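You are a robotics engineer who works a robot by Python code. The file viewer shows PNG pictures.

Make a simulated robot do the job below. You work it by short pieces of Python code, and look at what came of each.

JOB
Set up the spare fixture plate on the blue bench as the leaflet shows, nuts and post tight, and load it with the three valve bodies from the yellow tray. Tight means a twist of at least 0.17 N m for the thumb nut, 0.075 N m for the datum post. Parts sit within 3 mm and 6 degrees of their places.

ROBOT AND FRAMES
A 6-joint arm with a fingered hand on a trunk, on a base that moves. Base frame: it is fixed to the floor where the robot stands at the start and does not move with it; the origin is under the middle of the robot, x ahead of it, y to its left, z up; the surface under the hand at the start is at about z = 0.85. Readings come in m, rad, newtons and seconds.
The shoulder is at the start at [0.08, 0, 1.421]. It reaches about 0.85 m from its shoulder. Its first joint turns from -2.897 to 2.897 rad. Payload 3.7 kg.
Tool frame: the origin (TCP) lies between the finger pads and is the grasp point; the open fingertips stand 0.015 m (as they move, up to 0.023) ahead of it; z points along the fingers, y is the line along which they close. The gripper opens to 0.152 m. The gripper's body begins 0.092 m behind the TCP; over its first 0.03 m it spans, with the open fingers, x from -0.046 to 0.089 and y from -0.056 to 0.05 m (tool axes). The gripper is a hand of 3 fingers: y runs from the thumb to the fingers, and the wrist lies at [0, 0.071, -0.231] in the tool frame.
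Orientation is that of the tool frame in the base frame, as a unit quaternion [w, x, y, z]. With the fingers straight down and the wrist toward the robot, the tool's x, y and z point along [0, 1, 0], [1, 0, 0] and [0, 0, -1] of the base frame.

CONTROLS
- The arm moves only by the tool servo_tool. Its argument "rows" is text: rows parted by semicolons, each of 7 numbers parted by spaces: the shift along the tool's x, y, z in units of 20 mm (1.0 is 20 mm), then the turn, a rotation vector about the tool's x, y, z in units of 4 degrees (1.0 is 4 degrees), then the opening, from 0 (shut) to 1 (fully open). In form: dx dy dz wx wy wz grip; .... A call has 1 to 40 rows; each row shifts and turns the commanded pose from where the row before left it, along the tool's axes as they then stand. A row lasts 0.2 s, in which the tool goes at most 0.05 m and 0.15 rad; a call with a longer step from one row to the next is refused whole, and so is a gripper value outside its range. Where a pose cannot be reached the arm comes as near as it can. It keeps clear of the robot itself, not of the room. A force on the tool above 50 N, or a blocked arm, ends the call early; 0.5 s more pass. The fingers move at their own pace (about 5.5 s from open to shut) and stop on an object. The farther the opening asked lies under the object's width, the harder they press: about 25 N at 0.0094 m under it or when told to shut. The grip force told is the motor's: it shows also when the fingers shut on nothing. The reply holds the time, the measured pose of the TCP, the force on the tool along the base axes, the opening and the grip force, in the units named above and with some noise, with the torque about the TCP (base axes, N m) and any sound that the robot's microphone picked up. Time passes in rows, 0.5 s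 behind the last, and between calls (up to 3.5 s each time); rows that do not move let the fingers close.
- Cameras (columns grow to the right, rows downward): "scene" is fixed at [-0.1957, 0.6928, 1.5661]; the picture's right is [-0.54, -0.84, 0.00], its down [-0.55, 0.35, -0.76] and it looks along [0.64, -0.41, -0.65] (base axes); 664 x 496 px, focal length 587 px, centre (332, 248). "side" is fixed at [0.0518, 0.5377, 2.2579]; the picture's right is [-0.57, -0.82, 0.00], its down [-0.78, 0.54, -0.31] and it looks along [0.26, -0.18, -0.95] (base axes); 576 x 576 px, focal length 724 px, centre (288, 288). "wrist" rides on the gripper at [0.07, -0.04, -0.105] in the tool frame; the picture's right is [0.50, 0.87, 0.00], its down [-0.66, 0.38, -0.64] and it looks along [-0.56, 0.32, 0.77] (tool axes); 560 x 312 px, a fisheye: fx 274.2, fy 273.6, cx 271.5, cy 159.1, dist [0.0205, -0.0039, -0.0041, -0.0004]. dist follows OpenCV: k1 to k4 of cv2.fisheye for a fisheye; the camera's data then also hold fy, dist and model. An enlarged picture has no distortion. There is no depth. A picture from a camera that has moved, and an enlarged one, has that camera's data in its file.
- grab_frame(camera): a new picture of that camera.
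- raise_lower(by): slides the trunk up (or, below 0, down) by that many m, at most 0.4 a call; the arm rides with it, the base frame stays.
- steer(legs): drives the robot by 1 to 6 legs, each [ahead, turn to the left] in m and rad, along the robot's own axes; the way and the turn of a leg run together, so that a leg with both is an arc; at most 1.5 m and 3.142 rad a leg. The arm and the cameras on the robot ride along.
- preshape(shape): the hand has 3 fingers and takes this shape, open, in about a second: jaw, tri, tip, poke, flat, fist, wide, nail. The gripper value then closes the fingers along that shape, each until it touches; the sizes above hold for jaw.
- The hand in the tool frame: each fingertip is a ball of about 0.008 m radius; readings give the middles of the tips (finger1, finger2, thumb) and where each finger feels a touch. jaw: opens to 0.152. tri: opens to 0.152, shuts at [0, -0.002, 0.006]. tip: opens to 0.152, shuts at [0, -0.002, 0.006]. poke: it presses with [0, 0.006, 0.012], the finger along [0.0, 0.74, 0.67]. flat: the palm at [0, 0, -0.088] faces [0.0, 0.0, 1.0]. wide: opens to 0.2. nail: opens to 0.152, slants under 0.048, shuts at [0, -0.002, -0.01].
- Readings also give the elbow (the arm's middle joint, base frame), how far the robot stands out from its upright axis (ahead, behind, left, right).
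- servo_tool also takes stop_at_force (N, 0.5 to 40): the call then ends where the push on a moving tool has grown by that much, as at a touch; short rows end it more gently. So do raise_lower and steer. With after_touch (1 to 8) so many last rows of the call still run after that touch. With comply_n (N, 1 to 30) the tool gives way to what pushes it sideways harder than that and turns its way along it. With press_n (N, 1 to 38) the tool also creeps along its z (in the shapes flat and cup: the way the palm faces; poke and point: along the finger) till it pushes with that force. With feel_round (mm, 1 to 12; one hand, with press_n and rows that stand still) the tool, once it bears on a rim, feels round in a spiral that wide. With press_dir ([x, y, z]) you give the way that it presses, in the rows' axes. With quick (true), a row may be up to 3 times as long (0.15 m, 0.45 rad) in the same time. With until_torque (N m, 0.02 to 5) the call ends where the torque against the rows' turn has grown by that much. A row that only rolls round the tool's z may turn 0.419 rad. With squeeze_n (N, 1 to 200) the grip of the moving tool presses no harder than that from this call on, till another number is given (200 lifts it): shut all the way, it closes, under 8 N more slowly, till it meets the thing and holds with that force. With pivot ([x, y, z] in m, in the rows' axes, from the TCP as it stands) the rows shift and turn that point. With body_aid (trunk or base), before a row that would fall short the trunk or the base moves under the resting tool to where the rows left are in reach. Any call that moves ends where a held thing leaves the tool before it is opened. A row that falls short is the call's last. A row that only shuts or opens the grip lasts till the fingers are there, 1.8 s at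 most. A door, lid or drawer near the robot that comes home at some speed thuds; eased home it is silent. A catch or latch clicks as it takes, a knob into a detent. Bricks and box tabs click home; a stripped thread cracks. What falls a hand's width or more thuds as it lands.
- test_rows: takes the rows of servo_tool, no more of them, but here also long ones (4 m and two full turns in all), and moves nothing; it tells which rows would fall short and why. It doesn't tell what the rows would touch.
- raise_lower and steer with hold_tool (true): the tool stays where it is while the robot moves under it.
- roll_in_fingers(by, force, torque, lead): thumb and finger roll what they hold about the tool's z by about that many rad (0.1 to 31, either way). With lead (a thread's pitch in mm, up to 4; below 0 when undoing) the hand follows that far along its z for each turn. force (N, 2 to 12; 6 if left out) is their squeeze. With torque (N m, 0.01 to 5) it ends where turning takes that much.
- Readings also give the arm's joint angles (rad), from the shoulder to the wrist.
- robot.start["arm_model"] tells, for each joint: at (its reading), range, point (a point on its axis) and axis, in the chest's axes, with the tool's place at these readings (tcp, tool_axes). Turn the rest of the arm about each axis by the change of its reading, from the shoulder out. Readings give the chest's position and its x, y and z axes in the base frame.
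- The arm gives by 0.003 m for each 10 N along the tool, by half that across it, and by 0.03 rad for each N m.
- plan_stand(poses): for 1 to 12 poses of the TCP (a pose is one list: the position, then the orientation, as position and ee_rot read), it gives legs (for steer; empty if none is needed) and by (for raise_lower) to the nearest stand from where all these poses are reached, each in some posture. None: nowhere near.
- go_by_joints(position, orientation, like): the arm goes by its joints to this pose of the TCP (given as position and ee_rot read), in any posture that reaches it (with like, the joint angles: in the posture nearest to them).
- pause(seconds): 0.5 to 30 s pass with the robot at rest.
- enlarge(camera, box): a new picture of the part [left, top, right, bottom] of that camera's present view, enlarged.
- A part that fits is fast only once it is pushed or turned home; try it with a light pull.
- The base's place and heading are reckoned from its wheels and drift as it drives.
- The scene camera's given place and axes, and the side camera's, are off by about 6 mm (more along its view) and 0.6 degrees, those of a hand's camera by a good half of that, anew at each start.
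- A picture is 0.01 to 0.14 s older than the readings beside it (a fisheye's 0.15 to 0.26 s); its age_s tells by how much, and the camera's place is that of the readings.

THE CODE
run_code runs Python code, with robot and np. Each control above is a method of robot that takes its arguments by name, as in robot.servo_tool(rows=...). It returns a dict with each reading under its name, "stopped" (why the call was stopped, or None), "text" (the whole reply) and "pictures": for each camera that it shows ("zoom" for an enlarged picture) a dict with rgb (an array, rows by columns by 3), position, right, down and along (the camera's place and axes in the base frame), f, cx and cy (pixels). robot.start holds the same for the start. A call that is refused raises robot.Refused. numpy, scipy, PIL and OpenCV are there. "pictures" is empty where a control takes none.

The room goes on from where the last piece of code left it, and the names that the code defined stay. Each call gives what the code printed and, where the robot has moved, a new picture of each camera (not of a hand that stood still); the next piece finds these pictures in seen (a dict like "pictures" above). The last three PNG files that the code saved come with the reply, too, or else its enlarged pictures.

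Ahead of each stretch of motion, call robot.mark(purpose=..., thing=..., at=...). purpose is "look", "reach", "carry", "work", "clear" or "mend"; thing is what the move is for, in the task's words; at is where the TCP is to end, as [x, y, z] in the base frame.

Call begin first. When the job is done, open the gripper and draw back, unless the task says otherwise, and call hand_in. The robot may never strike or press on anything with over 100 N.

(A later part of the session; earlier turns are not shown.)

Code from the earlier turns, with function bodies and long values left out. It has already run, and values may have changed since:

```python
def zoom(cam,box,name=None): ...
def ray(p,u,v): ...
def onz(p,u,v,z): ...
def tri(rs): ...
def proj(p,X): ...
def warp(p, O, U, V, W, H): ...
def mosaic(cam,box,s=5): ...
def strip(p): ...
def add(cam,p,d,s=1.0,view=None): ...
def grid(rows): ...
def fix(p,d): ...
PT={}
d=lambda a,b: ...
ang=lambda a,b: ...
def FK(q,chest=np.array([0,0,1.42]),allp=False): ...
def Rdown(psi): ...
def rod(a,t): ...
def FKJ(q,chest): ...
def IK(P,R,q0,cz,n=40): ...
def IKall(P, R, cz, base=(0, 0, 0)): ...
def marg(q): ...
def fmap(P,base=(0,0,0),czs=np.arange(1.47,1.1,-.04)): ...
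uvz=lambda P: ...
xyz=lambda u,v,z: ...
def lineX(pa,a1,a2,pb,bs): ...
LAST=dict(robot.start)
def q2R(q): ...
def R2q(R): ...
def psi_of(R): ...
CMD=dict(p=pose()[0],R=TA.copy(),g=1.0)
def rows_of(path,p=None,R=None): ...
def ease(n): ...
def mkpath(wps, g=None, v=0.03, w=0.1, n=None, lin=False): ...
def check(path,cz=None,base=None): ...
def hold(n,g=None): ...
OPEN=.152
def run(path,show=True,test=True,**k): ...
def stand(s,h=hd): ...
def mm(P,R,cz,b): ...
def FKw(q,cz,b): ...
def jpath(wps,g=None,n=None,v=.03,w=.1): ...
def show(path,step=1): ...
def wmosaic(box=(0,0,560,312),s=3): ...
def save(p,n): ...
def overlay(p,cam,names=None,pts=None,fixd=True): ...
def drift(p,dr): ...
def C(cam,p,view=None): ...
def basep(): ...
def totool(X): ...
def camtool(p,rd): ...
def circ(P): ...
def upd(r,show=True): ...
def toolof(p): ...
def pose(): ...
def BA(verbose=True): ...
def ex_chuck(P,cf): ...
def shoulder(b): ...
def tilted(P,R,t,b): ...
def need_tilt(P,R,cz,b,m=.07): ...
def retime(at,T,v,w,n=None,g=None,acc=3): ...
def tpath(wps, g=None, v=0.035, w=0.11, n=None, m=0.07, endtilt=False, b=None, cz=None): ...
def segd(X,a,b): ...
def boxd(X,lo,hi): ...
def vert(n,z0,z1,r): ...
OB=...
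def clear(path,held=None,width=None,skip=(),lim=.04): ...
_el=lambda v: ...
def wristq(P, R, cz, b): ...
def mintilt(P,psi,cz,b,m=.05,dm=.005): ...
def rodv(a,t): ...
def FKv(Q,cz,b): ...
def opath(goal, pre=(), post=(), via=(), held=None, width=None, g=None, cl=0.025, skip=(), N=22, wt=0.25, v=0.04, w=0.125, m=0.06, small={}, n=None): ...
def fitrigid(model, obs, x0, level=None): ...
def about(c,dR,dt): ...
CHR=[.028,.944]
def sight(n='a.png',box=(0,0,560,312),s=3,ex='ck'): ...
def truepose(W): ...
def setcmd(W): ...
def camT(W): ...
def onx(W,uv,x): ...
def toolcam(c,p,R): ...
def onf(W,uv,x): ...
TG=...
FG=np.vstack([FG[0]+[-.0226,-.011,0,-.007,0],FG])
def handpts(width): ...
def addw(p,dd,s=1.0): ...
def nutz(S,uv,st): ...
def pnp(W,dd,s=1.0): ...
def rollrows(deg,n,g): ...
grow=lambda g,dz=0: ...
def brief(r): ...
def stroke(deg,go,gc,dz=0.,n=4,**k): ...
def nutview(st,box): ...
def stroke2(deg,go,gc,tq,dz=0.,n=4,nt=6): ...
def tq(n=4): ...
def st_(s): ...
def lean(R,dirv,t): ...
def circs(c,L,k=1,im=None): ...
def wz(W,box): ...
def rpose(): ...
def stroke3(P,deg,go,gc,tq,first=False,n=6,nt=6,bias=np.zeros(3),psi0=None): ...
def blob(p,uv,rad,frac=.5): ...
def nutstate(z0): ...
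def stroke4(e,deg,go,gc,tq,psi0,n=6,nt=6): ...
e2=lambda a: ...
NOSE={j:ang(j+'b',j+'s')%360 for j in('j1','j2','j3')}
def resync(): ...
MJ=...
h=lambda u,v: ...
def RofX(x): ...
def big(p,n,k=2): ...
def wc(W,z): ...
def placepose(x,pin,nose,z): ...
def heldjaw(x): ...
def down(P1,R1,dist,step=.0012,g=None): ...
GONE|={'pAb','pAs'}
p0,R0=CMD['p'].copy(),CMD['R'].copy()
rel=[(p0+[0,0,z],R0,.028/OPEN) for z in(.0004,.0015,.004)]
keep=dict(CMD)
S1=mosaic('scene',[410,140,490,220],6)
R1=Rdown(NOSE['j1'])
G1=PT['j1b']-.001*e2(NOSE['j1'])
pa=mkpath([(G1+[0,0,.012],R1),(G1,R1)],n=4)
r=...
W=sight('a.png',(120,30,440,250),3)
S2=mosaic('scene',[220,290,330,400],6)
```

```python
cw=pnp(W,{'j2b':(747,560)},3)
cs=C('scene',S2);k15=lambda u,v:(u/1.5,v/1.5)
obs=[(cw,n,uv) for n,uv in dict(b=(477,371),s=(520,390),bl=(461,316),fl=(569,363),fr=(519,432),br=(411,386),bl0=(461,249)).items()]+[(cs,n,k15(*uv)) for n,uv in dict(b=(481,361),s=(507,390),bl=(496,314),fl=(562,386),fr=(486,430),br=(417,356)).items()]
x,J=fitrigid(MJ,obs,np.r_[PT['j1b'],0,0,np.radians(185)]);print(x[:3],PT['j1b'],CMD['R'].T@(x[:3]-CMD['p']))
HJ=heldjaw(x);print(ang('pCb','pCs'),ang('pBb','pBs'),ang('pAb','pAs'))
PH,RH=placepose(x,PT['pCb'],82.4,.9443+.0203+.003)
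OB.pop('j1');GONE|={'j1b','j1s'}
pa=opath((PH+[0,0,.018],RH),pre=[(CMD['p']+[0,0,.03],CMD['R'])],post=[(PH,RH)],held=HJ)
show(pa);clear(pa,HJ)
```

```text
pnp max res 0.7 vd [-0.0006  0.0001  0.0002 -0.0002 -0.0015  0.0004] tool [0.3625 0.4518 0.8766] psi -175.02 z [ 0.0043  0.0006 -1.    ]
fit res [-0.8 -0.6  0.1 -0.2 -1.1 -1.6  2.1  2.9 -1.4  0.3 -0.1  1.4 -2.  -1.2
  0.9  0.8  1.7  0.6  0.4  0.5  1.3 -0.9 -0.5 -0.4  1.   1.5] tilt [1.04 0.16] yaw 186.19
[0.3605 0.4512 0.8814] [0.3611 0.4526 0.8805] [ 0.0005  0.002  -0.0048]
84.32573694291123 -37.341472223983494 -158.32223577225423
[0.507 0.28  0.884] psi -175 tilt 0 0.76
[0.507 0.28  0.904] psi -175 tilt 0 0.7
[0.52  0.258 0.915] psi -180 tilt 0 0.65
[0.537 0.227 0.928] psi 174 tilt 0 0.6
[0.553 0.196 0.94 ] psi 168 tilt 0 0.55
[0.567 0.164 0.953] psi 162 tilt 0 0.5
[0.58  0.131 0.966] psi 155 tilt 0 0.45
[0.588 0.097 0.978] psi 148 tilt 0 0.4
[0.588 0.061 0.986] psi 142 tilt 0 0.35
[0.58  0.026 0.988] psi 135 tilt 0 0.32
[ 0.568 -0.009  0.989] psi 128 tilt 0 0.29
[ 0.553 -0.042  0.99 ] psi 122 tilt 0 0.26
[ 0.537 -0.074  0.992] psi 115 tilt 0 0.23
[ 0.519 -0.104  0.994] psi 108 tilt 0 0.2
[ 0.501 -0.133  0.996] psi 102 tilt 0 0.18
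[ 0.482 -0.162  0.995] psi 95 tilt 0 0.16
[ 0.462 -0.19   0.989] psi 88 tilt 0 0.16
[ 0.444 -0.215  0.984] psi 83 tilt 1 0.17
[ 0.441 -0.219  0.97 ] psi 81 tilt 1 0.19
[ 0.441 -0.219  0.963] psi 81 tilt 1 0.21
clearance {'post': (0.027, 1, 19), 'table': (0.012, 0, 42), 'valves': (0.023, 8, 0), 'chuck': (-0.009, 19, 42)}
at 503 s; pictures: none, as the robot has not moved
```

```python
robot.mark(purpose='carry',thing='second jaw',at=(PH-[0,0,.012]).tolist())
r=run(pa+pa[-1:]*2)
W=sight('a.png',(100,20,460,292),3)
S1=mosaic('scene',[410,120,500,210],6);big(S1,'b.png',2)
```

```text
t: 507.7
position: [0.49, -0.0341, 0.965]
wrist_force: [-0.4, 0.6, -0.2]
mean force: [-0.09, -0.3, -0.32]
torque: [0.03, -0.01, -0.01]
grip_width: 0.0175
grip_force: 9.8
shape: tip
fingertips: [[0.0141, 0.0077, 0.005], [-0.0129, 0.0083, 0.0048], [-0.0001, -0.0119, 0.0035]]
touch: [[0.0082, 0.0072, 0.0056], [-0.0078, 0.0083, 0.0044], [0.0008, -0.0052, 0.0032]]
joint angles: [0.784, 0.216, 0.0, 1.66, -0.726, -1.798, -1.806]
joints allow a turn about the tool's z of: [0.349, -1.222]
trunk travel left (down, up): [-0.836, 0.004]
pose err mm [-1.73 -1.69  0.71] deg [-0.08  0.07  0.57]
at 508 s; pictures: scene, wrist, side, a.png, b.png
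```

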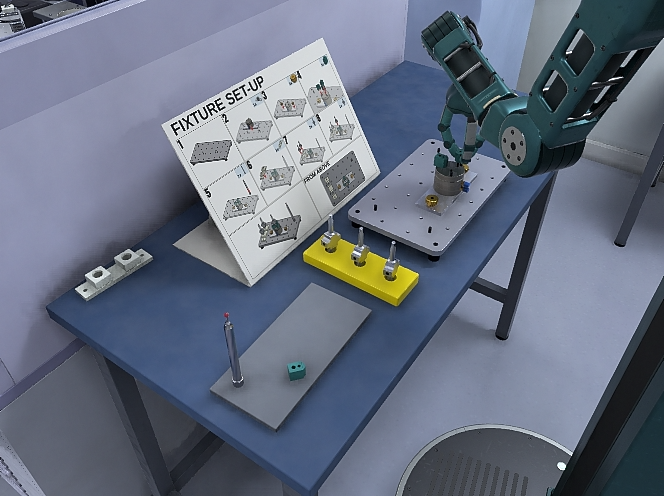

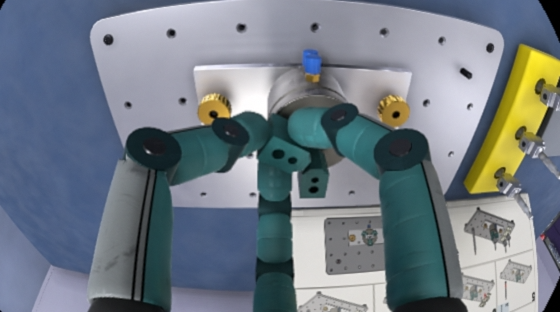

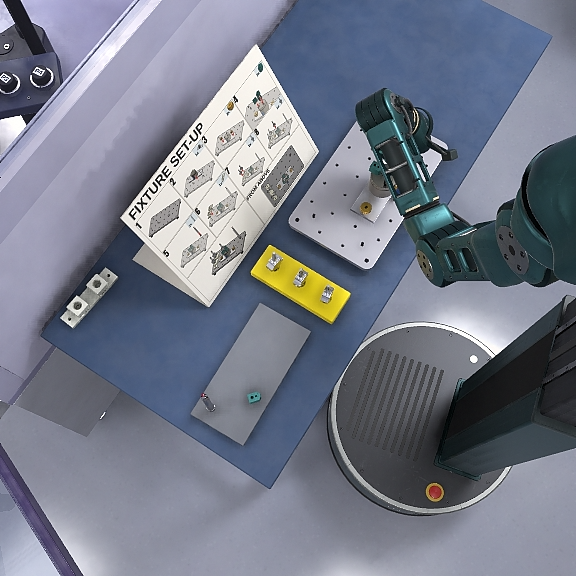

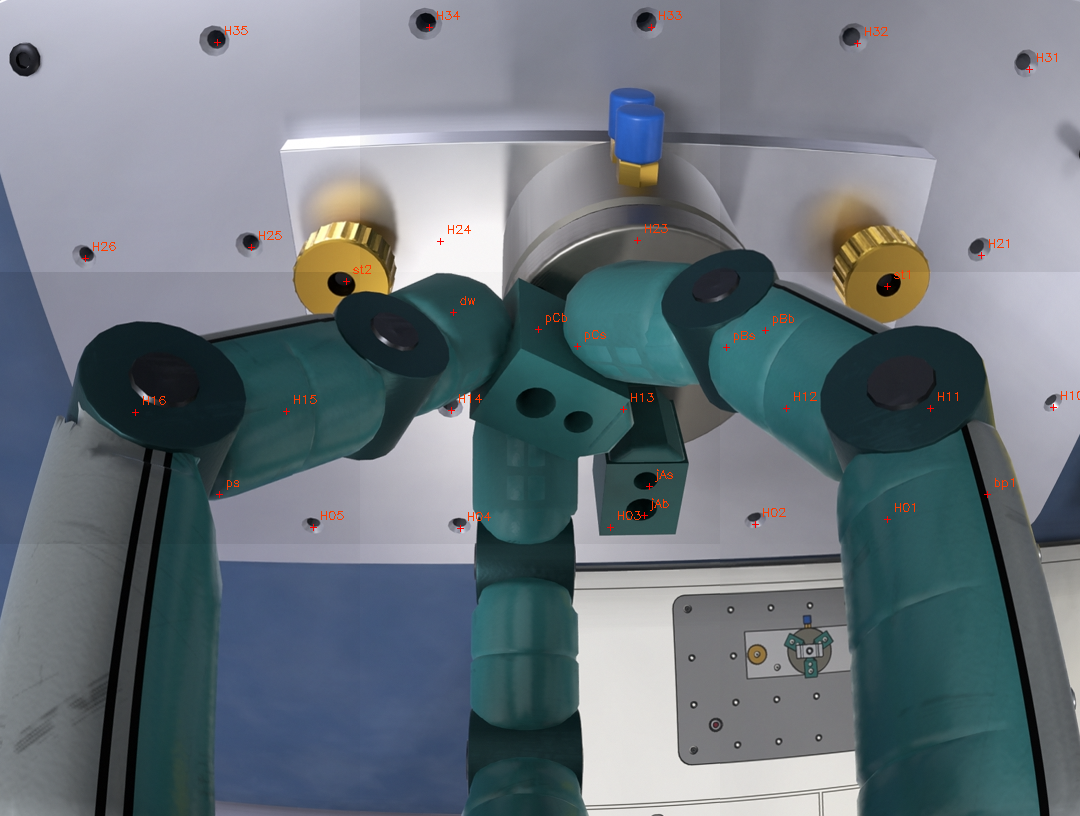

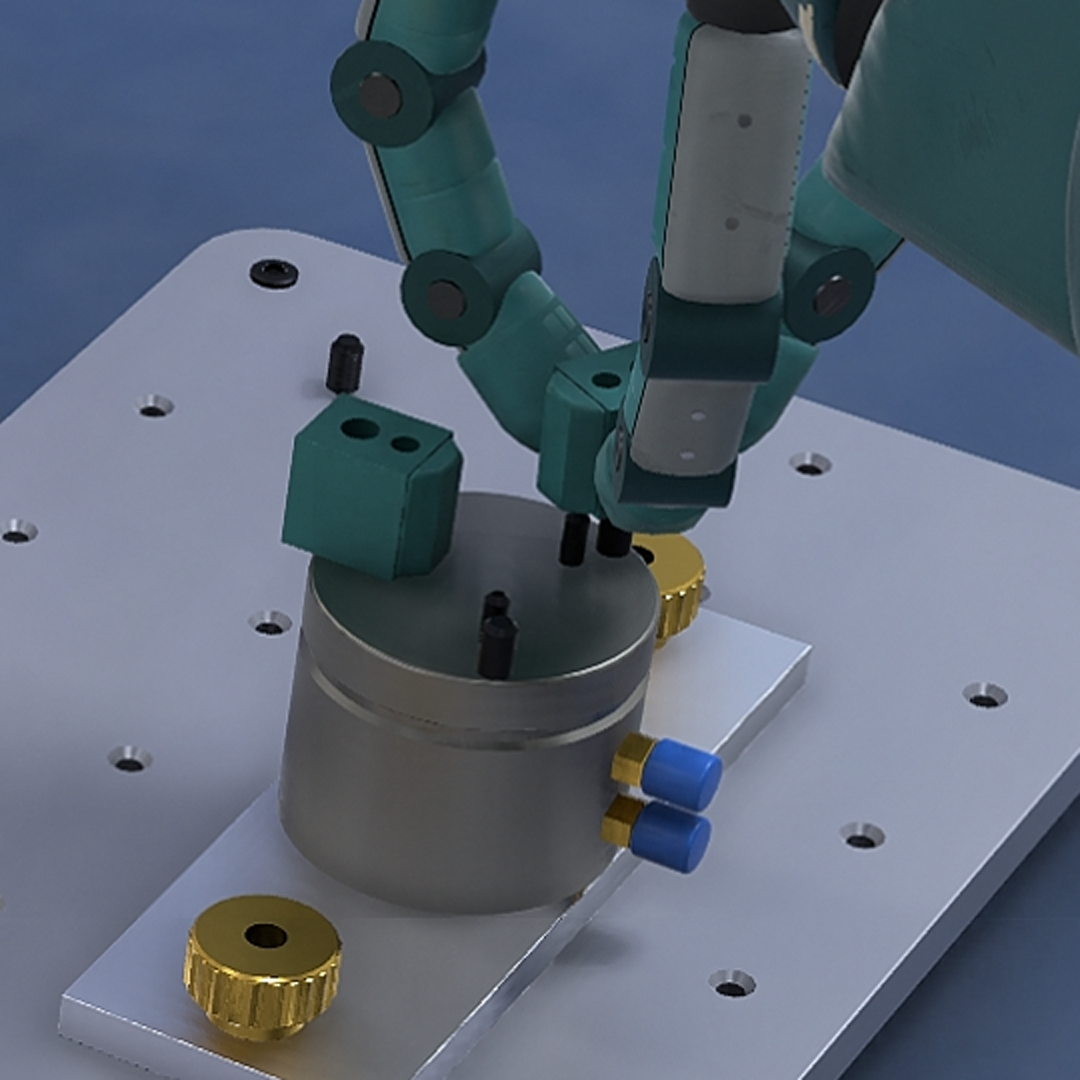

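```python
cw=pnp(W,{'H35':(214,41),'H34':(425,24),'H33':(646,23),'H32':(853,38),'H31':(1026,63),'H26':(84,254),'H25':(248,244),'H21':(979,249),'H05':(312,524),'H04':(459,525),'H02':(754,520),'H10':(1052,402),'jAb':(641,510),'jAs':(645,481)},3)
cs=C('scene',S1)
obs=[(cw,n,uv) for n,uv in dict(b=(536,403),s=(578,422),bl=(520,348),fl=(627,396),fr=(577,464),br=(470,417),bl0=(520,280)).items()]+[(cs,n,h(*uv)) for n,uv in dict(s=(606,380),fr=(556,368)).items()]
x,J=fitrigid(MJ,obs,np.r_[PT['pCb']+[0,0,.024],0,0,np.radians(82)])
print((J['b0']-PT['pCb'])*1000,(J['s0']-PT['pCs'])*1000,CMD['R'].T@(x[:3]-CMD['p']))
cc=(PT['pAb']+PT['pBb']+PT['pCb']+PT['pAs']+PT['pBs']+PT['pCs'])/6;print(cc)
for k,a in zip('ABC',(22.4,142.4,262.4)):print(k,(PT['p'+k+'b']-cc-.0246*e2(a))*1000,(PT['p'+k+'s']-cc-.0165*e2(a))*1000)
```

```text
pnp max res 1.4 vd [ 0.0009  0.0007 -0.0001 -0.0023 -0.0005  0.0028] tool [ 0.4898 -0.0364  0.9642] psi 81.62 z [-0.0184 -0.0021 -0.9998]
fit res [-1.  -1.   0.7 -0.6 -1.3 -1.3  2.5  2.2 -0.6 -0.7  0.1  1.4 -0.7 -0.7
 -0.2  1.1 -1.6 -1.6] tilt [0.47 0.68] yaw 82.9
[-0.9775 -0.4279  4.0434] [-0.7929 -0.6122  4.1247] [-0.0002  0.0022 -0.0044]
[ 0.4943 -0.0092  0.9442]
A [-0.0059  0.0238  0.018 ] [-0.0051  0.1339 -0.0297]
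B [ 0.0232 -0.1056  0.0453] [ 0.0392 -0.0718 -0.0117]
C [ 0.1014 -0.0867  0.0026] [-0.1529  0.1064 -0.0244]
at 508 s; pictures: none, as the robot has not moved
```

```python
P1,R1=placepose(x,PT['pCb'],82.6,.9443+.0203+.0015)
pa=down(P1,R1,.0135)
r=run(pa,stop_at_force=4);upd(robot.pause(seconds=.5),False);brief(LAST)
W=sight('a.png',(100,20,460,292),3)
S1=mosaic('scene',[410,120,500,210],6);big(S1,'b.png',2)
```

```text
t: 510.8
position: [0.4913, -0.0331, 0.9506]
wrist_force: [0.3, 0.5, 2.1]
torque: [0.05, -0.01, 0.01]
grip_width: 0.0176
grip_force: 10.2
shape: tip
fingertips: [[0.0141, 0.0077, 0.005], [-0.0129, 0.0083, 0.0048], [-0.0001, -0.0133, 0.0039]]
touch: [[0.0081, 0.0081, 0.0052], [-0.0085, 0.0082, 0.0055], [0.0008, -0.0054, 0.0038]]
joint angles: [0.778, 0.204, 0.0, 1.618, -0.726, -1.756, -1.749]
joints allow a turn about the tool's z of: [0.349, -1.222]
trunk travel left (down, up): [-0.836, 0.004]
pose err mm [-0.58  0.28  2.61] deg [-0.07 -0.11 -0.16]
t 511.3 pos [0.4915, -0.0332, 0.9506] psi 81.4 F [-1.07, 0.66, 2.8] T [0.0, -0.02, 0.01] w 0.0176 9.9 None []
at 511 s; pictures: scene, wrist, side, a.png, b.png
```

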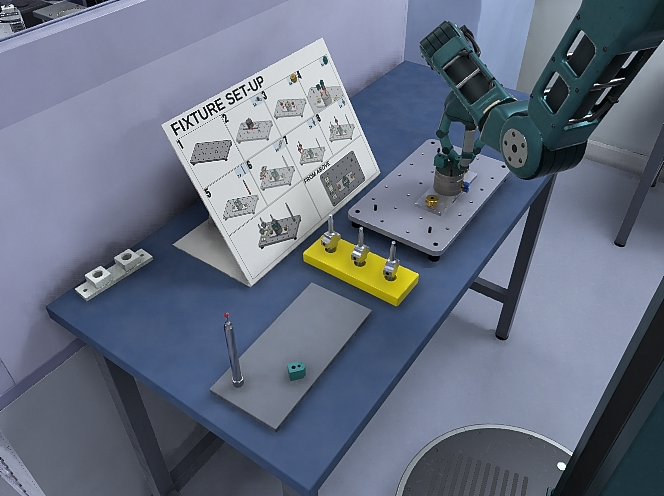

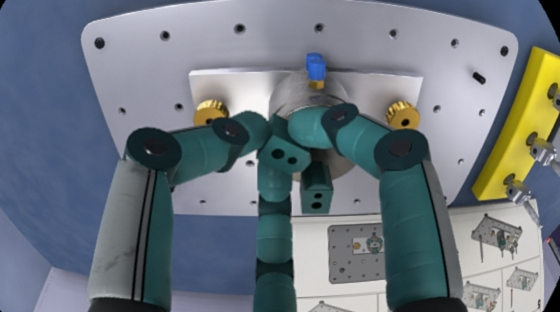

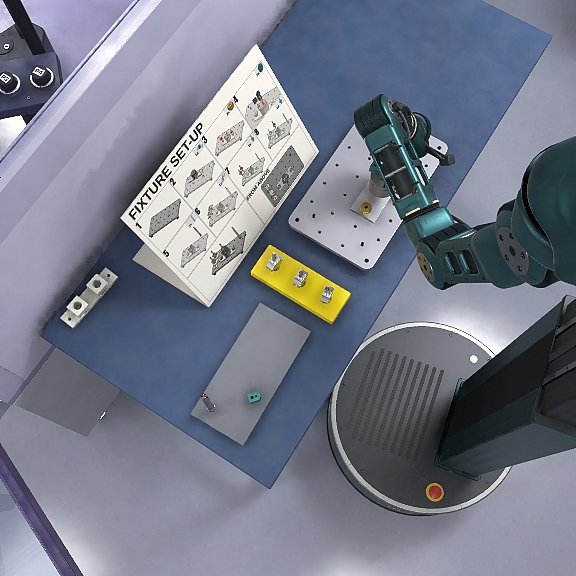

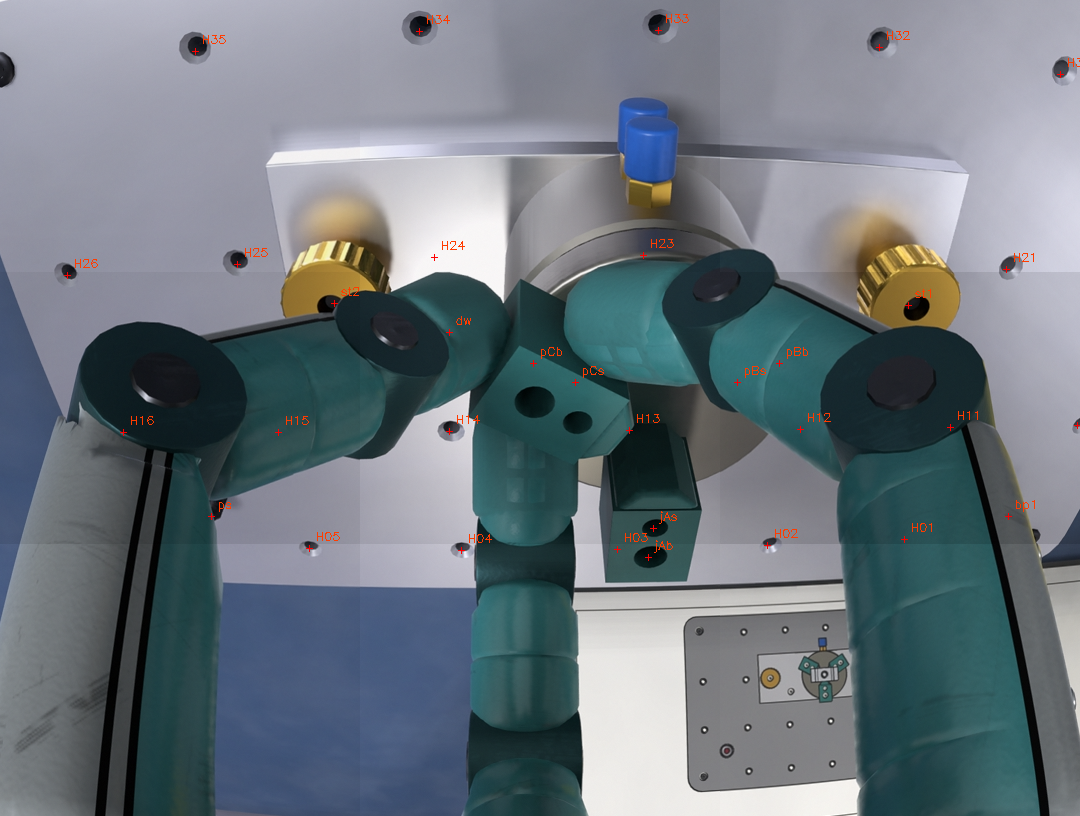

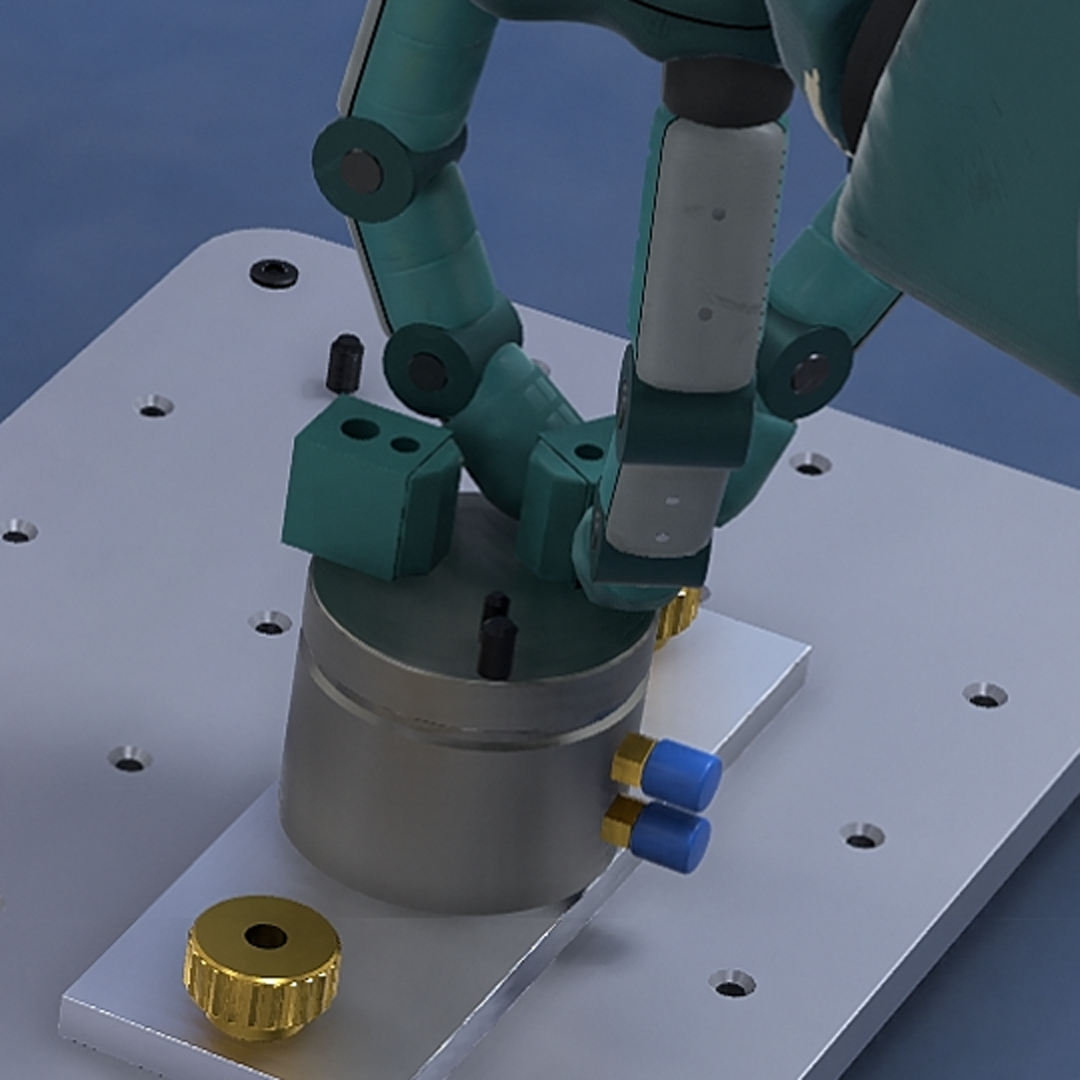

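```python
cw=pnp(W,{'H35':(195,48),'H34':(419,28),'H33':(659,26),'H32':(881,43),'H31':(1063,71),'H26':(66,272),'H25':(236,262),'H21':(1010,267),'H05':(310,548),'H04':(462,550),'H02':(770,545),'H14':(451,430),'jAb':(650,557),'jAs':(655,527)},3)
cs=C('scene',S1)
obs=[(cw,n,uv) for n,uv in dict(b=(535,403),s=(577,422),bl=(519,346),fl=(627,396),fr=(576,464),br=(469,416),bl0=(522,280)).items()]+[(cs,n,h(*uv)) for n,uv in dict(s=(589,452),fr=(540,435)).items()]
x,J=fitrigid(MJ,obs,np.r_[PT['pCb']+[0,0,.011],0,0,np.radians(82)]);print(J['b'],J['s'],(J['b0']-PT['pCb'])*1000,(J['s0']-PT['pCs'])*1000)
R2=Rdown(NOSE['j2']+120);G2=PT['j2b']-.001*e2(NOSE['j2']);G2[2]=.8775
for wd in(.017,.026,.03):
  for off in(-.001,.001):
    g2=PT['j2b']+off*e2(NOSE['j2']);g2[2]=.8775
    print(wd,off,end=' ');clear([(g2+[0,0,z],R2,wd/OPEN) for z in(.1,.08,.05,.025,0)],width=wd,skip=('j2','table'))
print([mm(G2+[0,0,z],R2,1.475,basep()) for z in(0,.02,.04,.06)])
print(FG,TG)
```

```text
pnp max res 1.6 vd [ 0.      0.0004  0.001  -0.0004 -0.0012  0.0004] tool [ 0.4911 -0.0356  0.9502] psi 81.11 z [-0.0047 -0.0116 -0.9999]
fit res [-0.9 -1.8  1.1 -0.4 -1.4 -1.5  2.4  2.5 -0.2  0.4 -0.2  1.  -1.1 -1.1
 -0.4  0.3 -1.9 -0.7] tilt [ 1.41 -0.58] yaw 82.4
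[ 0.4911 -0.0338  0.9552] [ 0.4922 -0.0257  0.9554] [ 0.1714  0.4088 -9.3877] [ 0.4243  0.2131 -9.1527]
0.017 -0.001 clearance {'post': (0.012, 4, 7)}
0.017 0.001 clearance {'post': (0.014, 4, 7)}
0.026 -0.001 clearance {'post': (0.009, 4, 7)}
0.026 0.001 clearance {'post': (0.011, 4, 7)}
0.03 -0.001 clearance {'post': (0.008, 4, 7)}
0.03 0.001 clearance {'post': (0.009, 2, 7)}
[' 0.12', ' 0.04', '-0.03', '-0.10']
[[ 0.      0.0251 -0.0142  0.0428 -0.0448]
 [ 0.0226  0.0361 -0.0142  0.0498 -0.0448]
 [ 0.0415  0.0454 -0.0144  0.0565 -0.0468]
 [ 0.05    0.0488 -0.0153  0.0587 -0.0476]
 [ 0.084   0.062  -0.0174  0.0655 -0.0512]
 [ 0.148   0.0775 -0.0201  0.0675 -0.0526]] [[ 0.      0.018  -0.016   0.044  -0.043 ]
 [ 0.0226  0.0281 -0.0186  0.05   -0.0446]
 [ 0.0415  0.0386 -0.0182  0.0571 -0.0468]
 [ 0.084   0.0542 -0.0197  0.0665 -0.0516]
 [ 0.148   0.0733 -0.0193  0.0683 -0.0526]]
at 511 s; pictures: none, as the robot has not moved
```

```python
PT['jCb']=PT['pCb']+[0,0,.0111];PT['jCs']=PT['pCs']+[.0002,-.0002,.0111];GONE|={'pCb','pCs'}
R2=lean(Rdown(NOSE['j2']+120),e2(NOSE['j2']),3);print(R2[:,2])
G2=PT['j2b']-.0007*e2(NOSE['j2']);G2[2]=.8775
p0,R0=CMD['p'].copy(),CMD['R'].copy();go=.027/OPEN
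rel=[(p0+[0,0,z],R0,go) for z in(.0004,.0012,.003)]
keep=dict(CMD);CMD['p']=rel[-1][0];CMD['g']=go
Rg=lean(R2,e2(243),5)
pa=opath((G2+[0,0,.05]+.008*e2(243),Rg),pre=[(p0+[0,0,.035],R0)],post=[(G2+[0,0,.022],R2)],g=go,skip=('j2',),width=.027)
CMD.update(keep)
show(pa);clear(pa,width=.027);print(len(pa))
print(robot.test_rows(rows=rows_of(rel+pa))['text'])
```

```text
[ 0.015   0.0501 -0.9986]
[ 0.441 -0.219  0.961] psi 81 tilt 1 0.23
[ 0.441 -0.219  0.982] psi 81 tilt 1 0.17
[ 0.46  -0.198  0.991] psi 84 tilt 1 0.13
[ 0.485 -0.168  0.995] psi 88 tilt 0 0.11
[ 0.509 -0.138  0.995] psi 92 tilt 0 0.1
[ 0.532 -0.107  0.992] psi 95 tilt 0 0.09
[ 0.553 -0.075  0.988] psi 98 tilt 0 0.09
[ 0.571 -0.041  0.984] psi 100 tilt 0 0.09
[ 0.587 -0.006  0.979] psi 101 tilt 0 0.08
[0.599 0.031 0.973] psi 101 tilt 0 0.07
[0.604 0.068 0.964] psi 100 tilt 1 0.06
[0.6   0.104 0.949] psi 97 tilt 1 0.06
[0.593 0.138 0.932] psi 93 tilt 2 0.06
[0.583 0.168 0.918] psi 87 tilt 2 0.06
[0.573 0.19  0.909] psi 80 tilt 2 0.06
[0.564 0.209 0.903] psi 73 tilt 2 0.06
[0.555 0.225 0.9  ] psi 66 tilt 3 0.06
[0.546 0.24  0.898] psi 59 tilt 3 0.06
[0.538 0.254 0.897] psi 52 tilt 3 0.06
[0.53  0.266 0.897] psi 45 tilt 3 0.06
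[0.521 0.278 0.897] psi 38 tilt 3 0.06
[0.512 0.287 0.897] psi 31 tilt 3 0.06
[0.502 0.293 0.897] psi 24 tilt 3 0.06
[0.491 0.295 0.897] psi 17 tilt 3 0.06
[0.473 0.294 0.897] psi 11 tilt 4 0.06
[0.442 0.302 0.908] psi 9 tilt 7 0.05
[0.433 0.314 0.926] psi 13 tilt 7 -0.03
[0.436 0.317 0.907] psi 13 tilt 4 0.02
[0.438 0.318 0.9  ] psi 13 tilt 3 0.05
clearance {'chuck': (-0.009, 0, 0), 'valves': (0.021, 13, 31), 'leaflet': (0.024, 12, 15), 'table': (0.024, 22, 24), 'post': (0.011, 28, 7), 'j2': (0.0, 25, 24)}
29
would fall short: row 30 (row 30: joint 5 at its end (1 is at the shoulder); short by 0.007 m and 0.017 rad; another posture of the arm reaches the last pose; with body_aid the robot looks for a place from which the rows are in reach)
fingertips at the last pose, as now bent (base frame): [[0.288, 0.477, 0.894], [0.294, 0.451, 0.893], [0.27, 0.459, 0.894]]
at 511 s; pictures: scene, wrist, side
```

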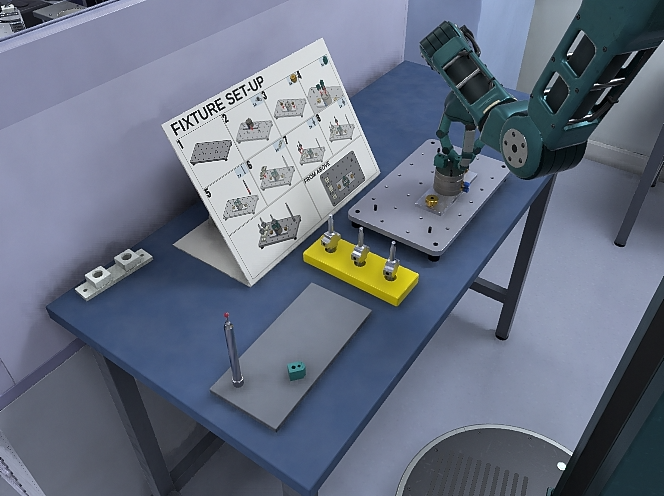

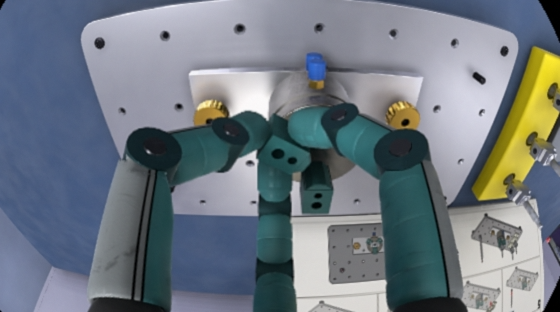

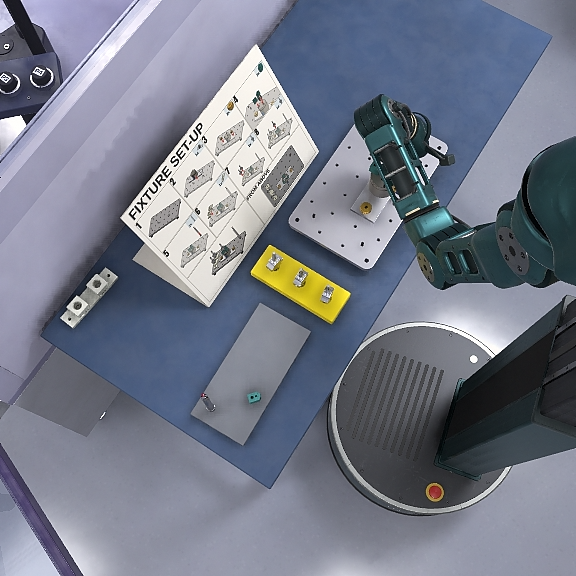

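```python
R2=lean(Rdown(NOSE['j2']+120),e2(NOSE['j2']),2)
keep=dict(CMD);CMD['p']=rel[-1][0];CMD['g']=go
pa=opath((G2+[0,0,.024],R2),pre=[(p0+[0,0,.035],R0)],g=go,width=.027,small={'j2':.009,'post':.015},m=.04,wt=.2)
CMD.update(keep)
show(pa);clear(pa,width=.027);print(len(pa))
print(robot.test_rows(rows=rows_of(rel+pa))['text'])
```

```text
[ 0.441 -0.219  0.961] psi 81 tilt 1 0.23
[ 0.441 -0.219  0.982] psi 81 tilt 1 0.17
[ 0.458 -0.196  0.991] psi 83 tilt 1 0.12
[ 0.481 -0.166  0.996] psi 86 tilt 0 0.08
[ 0.504 -0.135  0.996] psi 89 tilt 0 0.06
[ 0.526 -0.103  0.993] psi 91 tilt 0 0.04
[ 0.547 -0.071  0.989] psi 94 tilt 0 0.04
[ 0.567 -0.038  0.984] psi 96 tilt 0 0.04
[ 0.584 -0.004  0.979] psi 97 tilt 0 0.04
[0.597 0.032 0.972] psi 97 tilt 0 0.04
[0.602 0.069 0.962] psi 97 tilt 0 0.04
[0.599 0.105 0.948] psi 95 tilt 0 0.04
[0.592 0.14  0.934] psi 91 tilt 0 0.04
[0.584 0.165 0.923] psi 84 tilt 0 0.04
[0.577 0.182 0.917] psi 77 tilt 0 0.04
[0.57  0.197 0.913] psi 70 tilt 0 0.04
[0.562 0.21  0.91 ] psi 63 tilt 0 0.05
[0.555 0.222 0.907] psi 56 tilt 0 0.05
[0.547 0.235 0.904] psi 49 tilt 1 0.06
[0.538 0.248 0.901] psi 43 tilt 1 0.06
[0.527 0.261 0.899] psi 36 tilt 1 0.06
[0.513 0.276 0.897] psi 29 tilt 1 0.05
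[0.492 0.293 0.896] psi 22 tilt 1 0.04
[0.464 0.307 0.898] psi 17 tilt 2 0.03
[0.445 0.315 0.9  ] psi 14 tilt 2 0.03
[0.438 0.318 0.901] psi 13 tilt 2 0.04
clearance {'chuck': (-0.009, 0, 0), 'valves': (0.022, 10, 2), 'leaflet': (0.024, 12, 15), 'table': (0.025, 21, 24), 'post': (0.005, 24, 7), 'j2': (-0.004, 24, 24)}
26
every row is in reach
fingertips at the last pose, as now bent (base frame): [[0.287, 0.477, 0.896], [0.294, 0.451, 0.895], [0.27, 0.459, 0.896]]
at 511 s; pictures: scene, wrist, side
```

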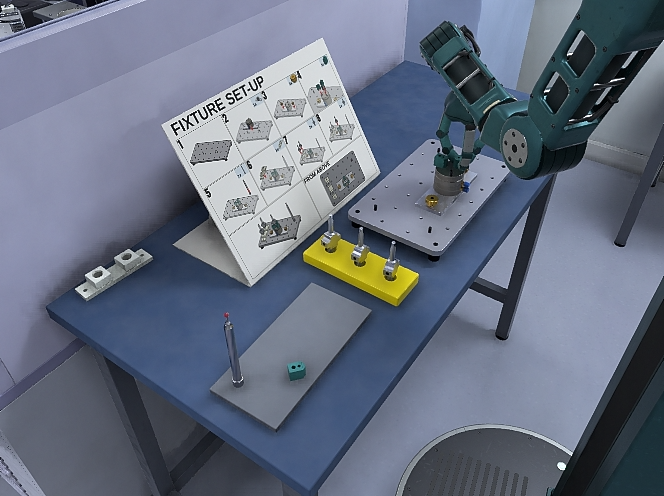

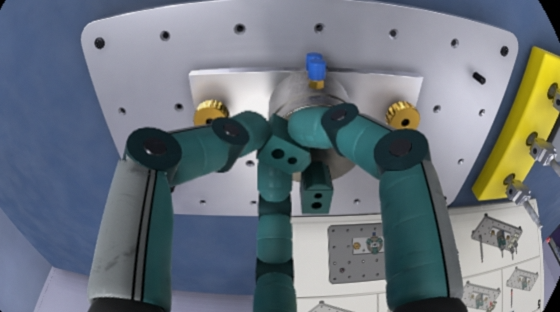

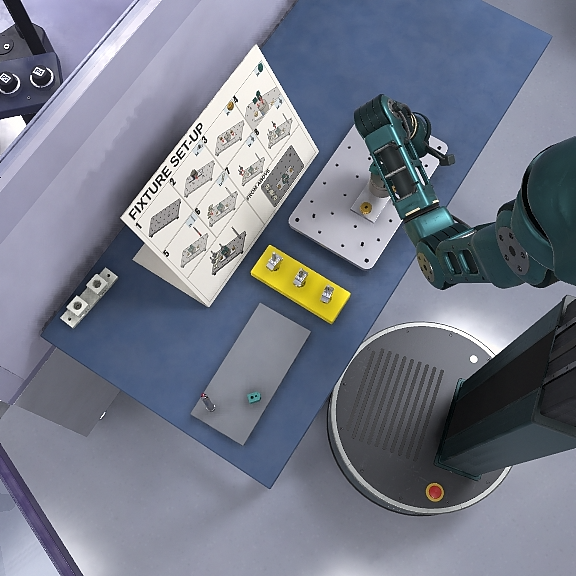

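```python
b=basep()
def mg(P,R):
    q=IKall(P,R,1.475,b);return marg(q[0]) if q else -9
H=G2+[0,0,.025]
print([(a,round(mg(H,lean(Rdown(13.3),e2(a),6)),3)) for a in range(0,360,30)],mg(H,Rdown(13.3)))
for back in(0,.01,.02,.03):print(back,[(p,round(mg(H+back*e2(245),Rdown(p)),3)) for p in(-10,0,13,25)])
def cyl(c,r,z):return lambda X:np.hypot(np.maximum(0,np.linalg.norm(X[:,:2]-uvz(c)[:2],axis=1)-r),np.maximum(0,X[:,2]-z))
OB['j2']=cyl(PT['j2b']+.004*e2(NOSE['j2']),.014,.881)
print(uvz(PT['ball']))
```

```text
[(0, np.float64(0.008)), (30, np.float64(0.012)), (60, np.float64(0.018)), (90, np.float64(0.022)), (120, np.float64(0.026)), (150, np.float64(0.034)), (180, np.float64(0.045)), (210, np.float64(0.053)), (240, np.float64(0.053)), (270, np.float64(0.042)), (300, np.float64(0.025)), (330, np.float64(0.012))] 0.021697529212009847
0 [(-10, np.float64(0.191)), (0, np.float64(0.112)), (13, np.float64(0.024)), (25, np.float64(-0.042))]
0.01 [(-10, np.float64(0.175)), (0, np.float64(0.094)), (13, np.float64(0.002)), (25, np.float64(-0.066))]
0.02 [(-10, np.float64(0.16)), (0, np.float64(0.077)), (13, np.float64(-0.017)), (25, np.float64(-0.088))]
0.03 [(-10, np.float64(0.147)), (0, np.float64(0.062)), (13, np.float64(-0.034)), (25, np.float64(-0.107))]
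[0.4945 0.3745 1.0062]
at 511 s; pictures: none, as the robot has not moved
```

```python
keep=dict(CMD);CMD['p']=rel[-1][0];CMD['g']=go
pa=opath((H+.014*e2(275),lean(Rdown(7),e2(240),2)),pre=[(p0+[0,0,.035],R0)],post=[(H+.002*e2(250),lean(Rdown(11),e2(250),2))],g=go,width=.027,small={'j2':.008,'post':.02},m=.04,wt=.2)
CMD.update(keep)
show(pa[12:]);clear(pa,width=.027);print(len(pa))
print(robot.test_rows(rows=rows_of(rel+pa))['text'])
```

```text
[0.608 0.11  0.93 ] psi 44 tilt 27 0.07
[0.6   0.147 0.923] psi 40 tilt 26 0.08
[0.583 0.181 0.915] psi 35 tilt 24 0.07
[0.559 0.209 0.905] psi 29 tilt 21 0.07
[0.539 0.229 0.902] psi 22 tilt 19 0.07
[0.52  0.246 0.9  ] psi 17 tilt 16 0.06
[0.498 0.262 0.9  ] psi 12 tilt 11 0.06
[0.468 0.284 0.903] psi 8 tilt 7 0.05
[0.438 0.301 0.903] psi 7 tilt 3 0.05
[0.435 0.311 0.902] psi 10 tilt 2 0.04
[0.437 0.316 0.902] psi 11 tilt 2 0.04
clearance {'chuck': (-0.009, 0, 0), 'bp1': (0.024, 8, 24), 'table': (0.025, 18, 24), 'leaflet': (0.022, 12, 12), 'valves': (-0.014, 12, 31), 'post': (0.012, 22, 7), 'j2': (0.006, 20, 24)}
23
every row is in reach
fingertips at the last pose, as now bent (base frame): [[0.287, 0.475, 0.897], [0.293, 0.449, 0.896], [0.269, 0.458, 0.897]]
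at 511 s; pictures: scene, wrist, side
```

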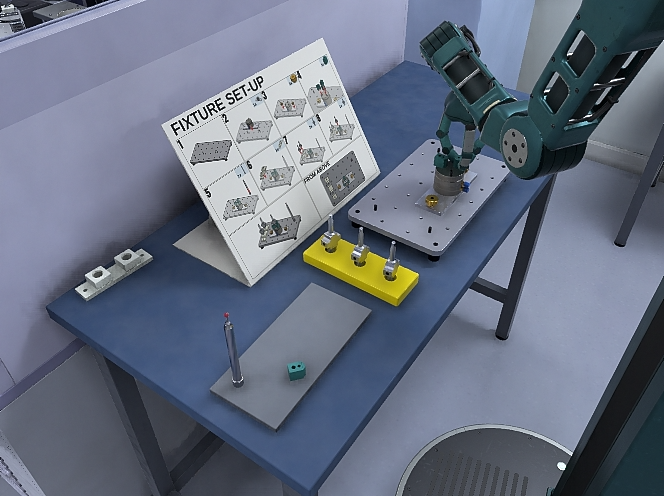

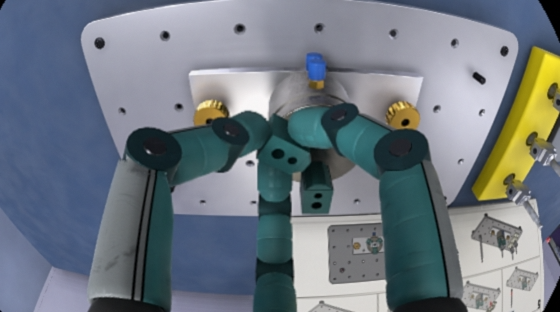

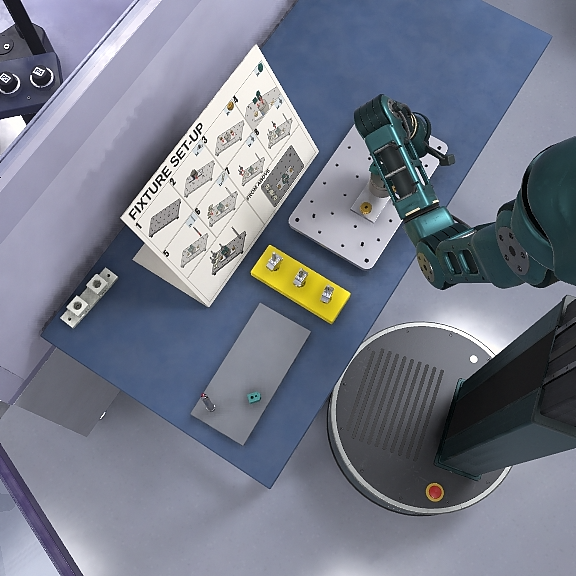

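```python
VIA2=[(xyz(.526,-.103,.993),Rdown(91)),(xyz(.602,.069,.962),Rdown(97)),(xyz(.584,.165,.923),Rdown(84)),(xyz(.547,.235,.904),Rdown(49)),(xyz(.50,.27,.897),Rdown(22))]
keep=dict(CMD);CMD['p']=rel[-1][0];CMD['g']=go
pa=opath((H+.014*e2(275),lean(Rdown(7),e2(240),2)),pre=[(p0+[0,0,.035],R0)],post=[(H+.002*e2(250),lean(Rdown(11),e2(250),2))],via=VIA2,g=go,width=.027,small={'j2':.008,'post':.02},m=.04,wt=.25)
CMD.update(keep)
show(pa[8:]);clear(pa,width=.027);print(len(pa))
print(robot.test_rows(rows=rows_of(rel+pa))['text'])
```

```text
[0.585 0.004 0.976] psi 97 tilt 0 0.04
[0.598 0.041 0.969] psi 97 tilt 0 0.04
[0.602 0.079 0.959] psi 96 tilt 0 0.04
[0.598 0.115 0.944] psi 94 tilt 0 0.04
[0.589 0.15  0.929] psi 89 tilt 0 0.04
[0.58  0.173 0.919] psi 82 tilt 0 0.04
[0.572 0.189 0.913] psi 74 tilt 0 0.04
[0.563 0.204 0.909] psi 67 tilt 0 0.05
[0.555 0.216 0.906] psi 60 tilt 0 0.05
[0.546 0.229 0.903] psi 53 tilt 0 0.05
[0.537 0.24  0.9  ] psi 46 tilt 0 0.05
[0.528 0.252 0.898] psi 39 tilt 0 0.04
[0.518 0.263 0.897] psi 32 tilt 0 0.04
[0.508 0.274 0.896] psi 25 tilt 0 0.04
[0.494 0.284 0.897] psi 18 tilt 1 0.04
[0.473 0.294 0.901] psi 11 tilt 1 0.04
[0.441 0.303 0.903] psi 7 tilt 2 0.04
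[0.434 0.31  0.902] psi 10 tilt 2 0.04
[0.437 0.316 0.902] psi 11 tilt 2 0.04
clearance {'chuck': (-0.009, 0, 0), 'valves': (0.022, 10, 2), 'leaflet': (0.025, 12, 15), 'table': (0.025, 21, 24), 'post': (0.012, 26, 7), 'j2': (0.005, 24, 24)}
27
every row is in reach
fingertips at the last pose, as now bent (base frame): [[0.287, 0.475, 0.897], [0.293, 0.449, 0.896], [0.27, 0.458, 0.897]]
at 511 s; pictures: scene, wrist, side
```

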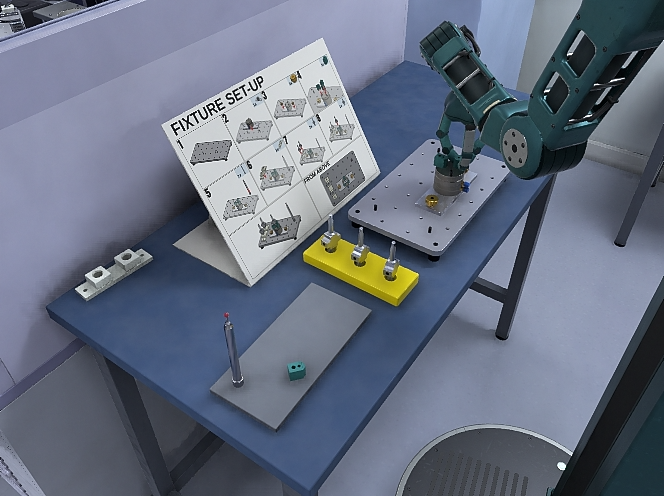

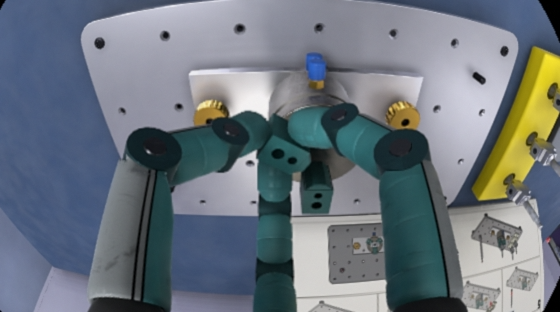

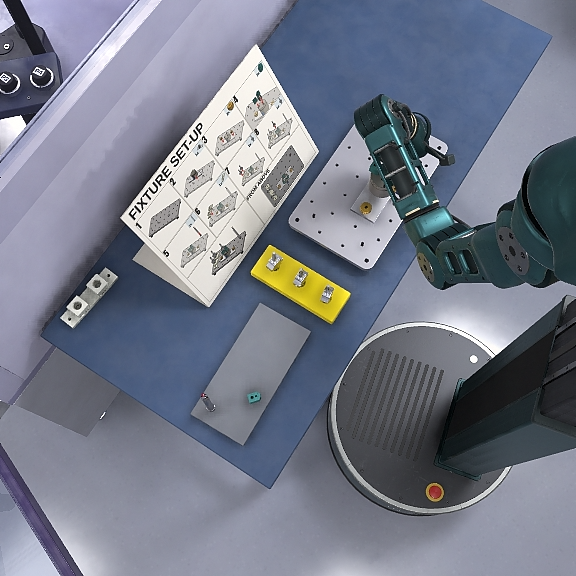

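```python
robot.mark(purpose='clear',thing='second jaw',at=(p0+[0,0,.03]).tolist())
r=run(rel+pa[:1],show=False);brief(r)
if not r['stopped']:
    robot.mark(purpose='reach',thing='third jaw',at=G2.tolist())
    r=run(pa[1:]+pa[-1:]*1)
W=sight('a.png')
S2=mosaic('scene',[210,290,340,400],6);big(S2,'b.png',1.5)
S1=mosaic('side',[350,135,430,225],6);big(S1,'c.png',2)
```

```text
pose err mm [ 1.44 -0.85 -2.46] deg [-0.09  0.01 -0.  ]
t 513.2 pos [0.4924, -0.0334, 0.9598] psi 81.4 F [0.1, 0.0, 0.7] T [0.02, 0.01, 0.02] w 0.0271 0.0 None []
t: 518.9
position: [0.2823, 0.4591, 0.9002]
wrist_force: [-0.3, 0.4, -0.1]
torque: [-0.02, 0.0, 0.02]
grip_width: 0.0263
grip_force: 0.0
shape: tip
fingertips: [[0.0187, 0.0105, 0.0061], [-0.0193, 0.011, 0.0053], [0.0001, -0.0218, 0.0072]]
joint angles: [-0.44, 0.386, 0.0, 1.161, 0.564, -1.958, 0.955]
joints allow a turn about the tool's z of: [1.92, -0.175]
trunk travel left (down, up): [-0.836, 0.004]
pose err mm [-1.83 -1.92 -3.  ] deg [-0.12  0.33 -0.09]
at 519 s; pictures: scene, wrist, side, a.png, b.png, c.png
```

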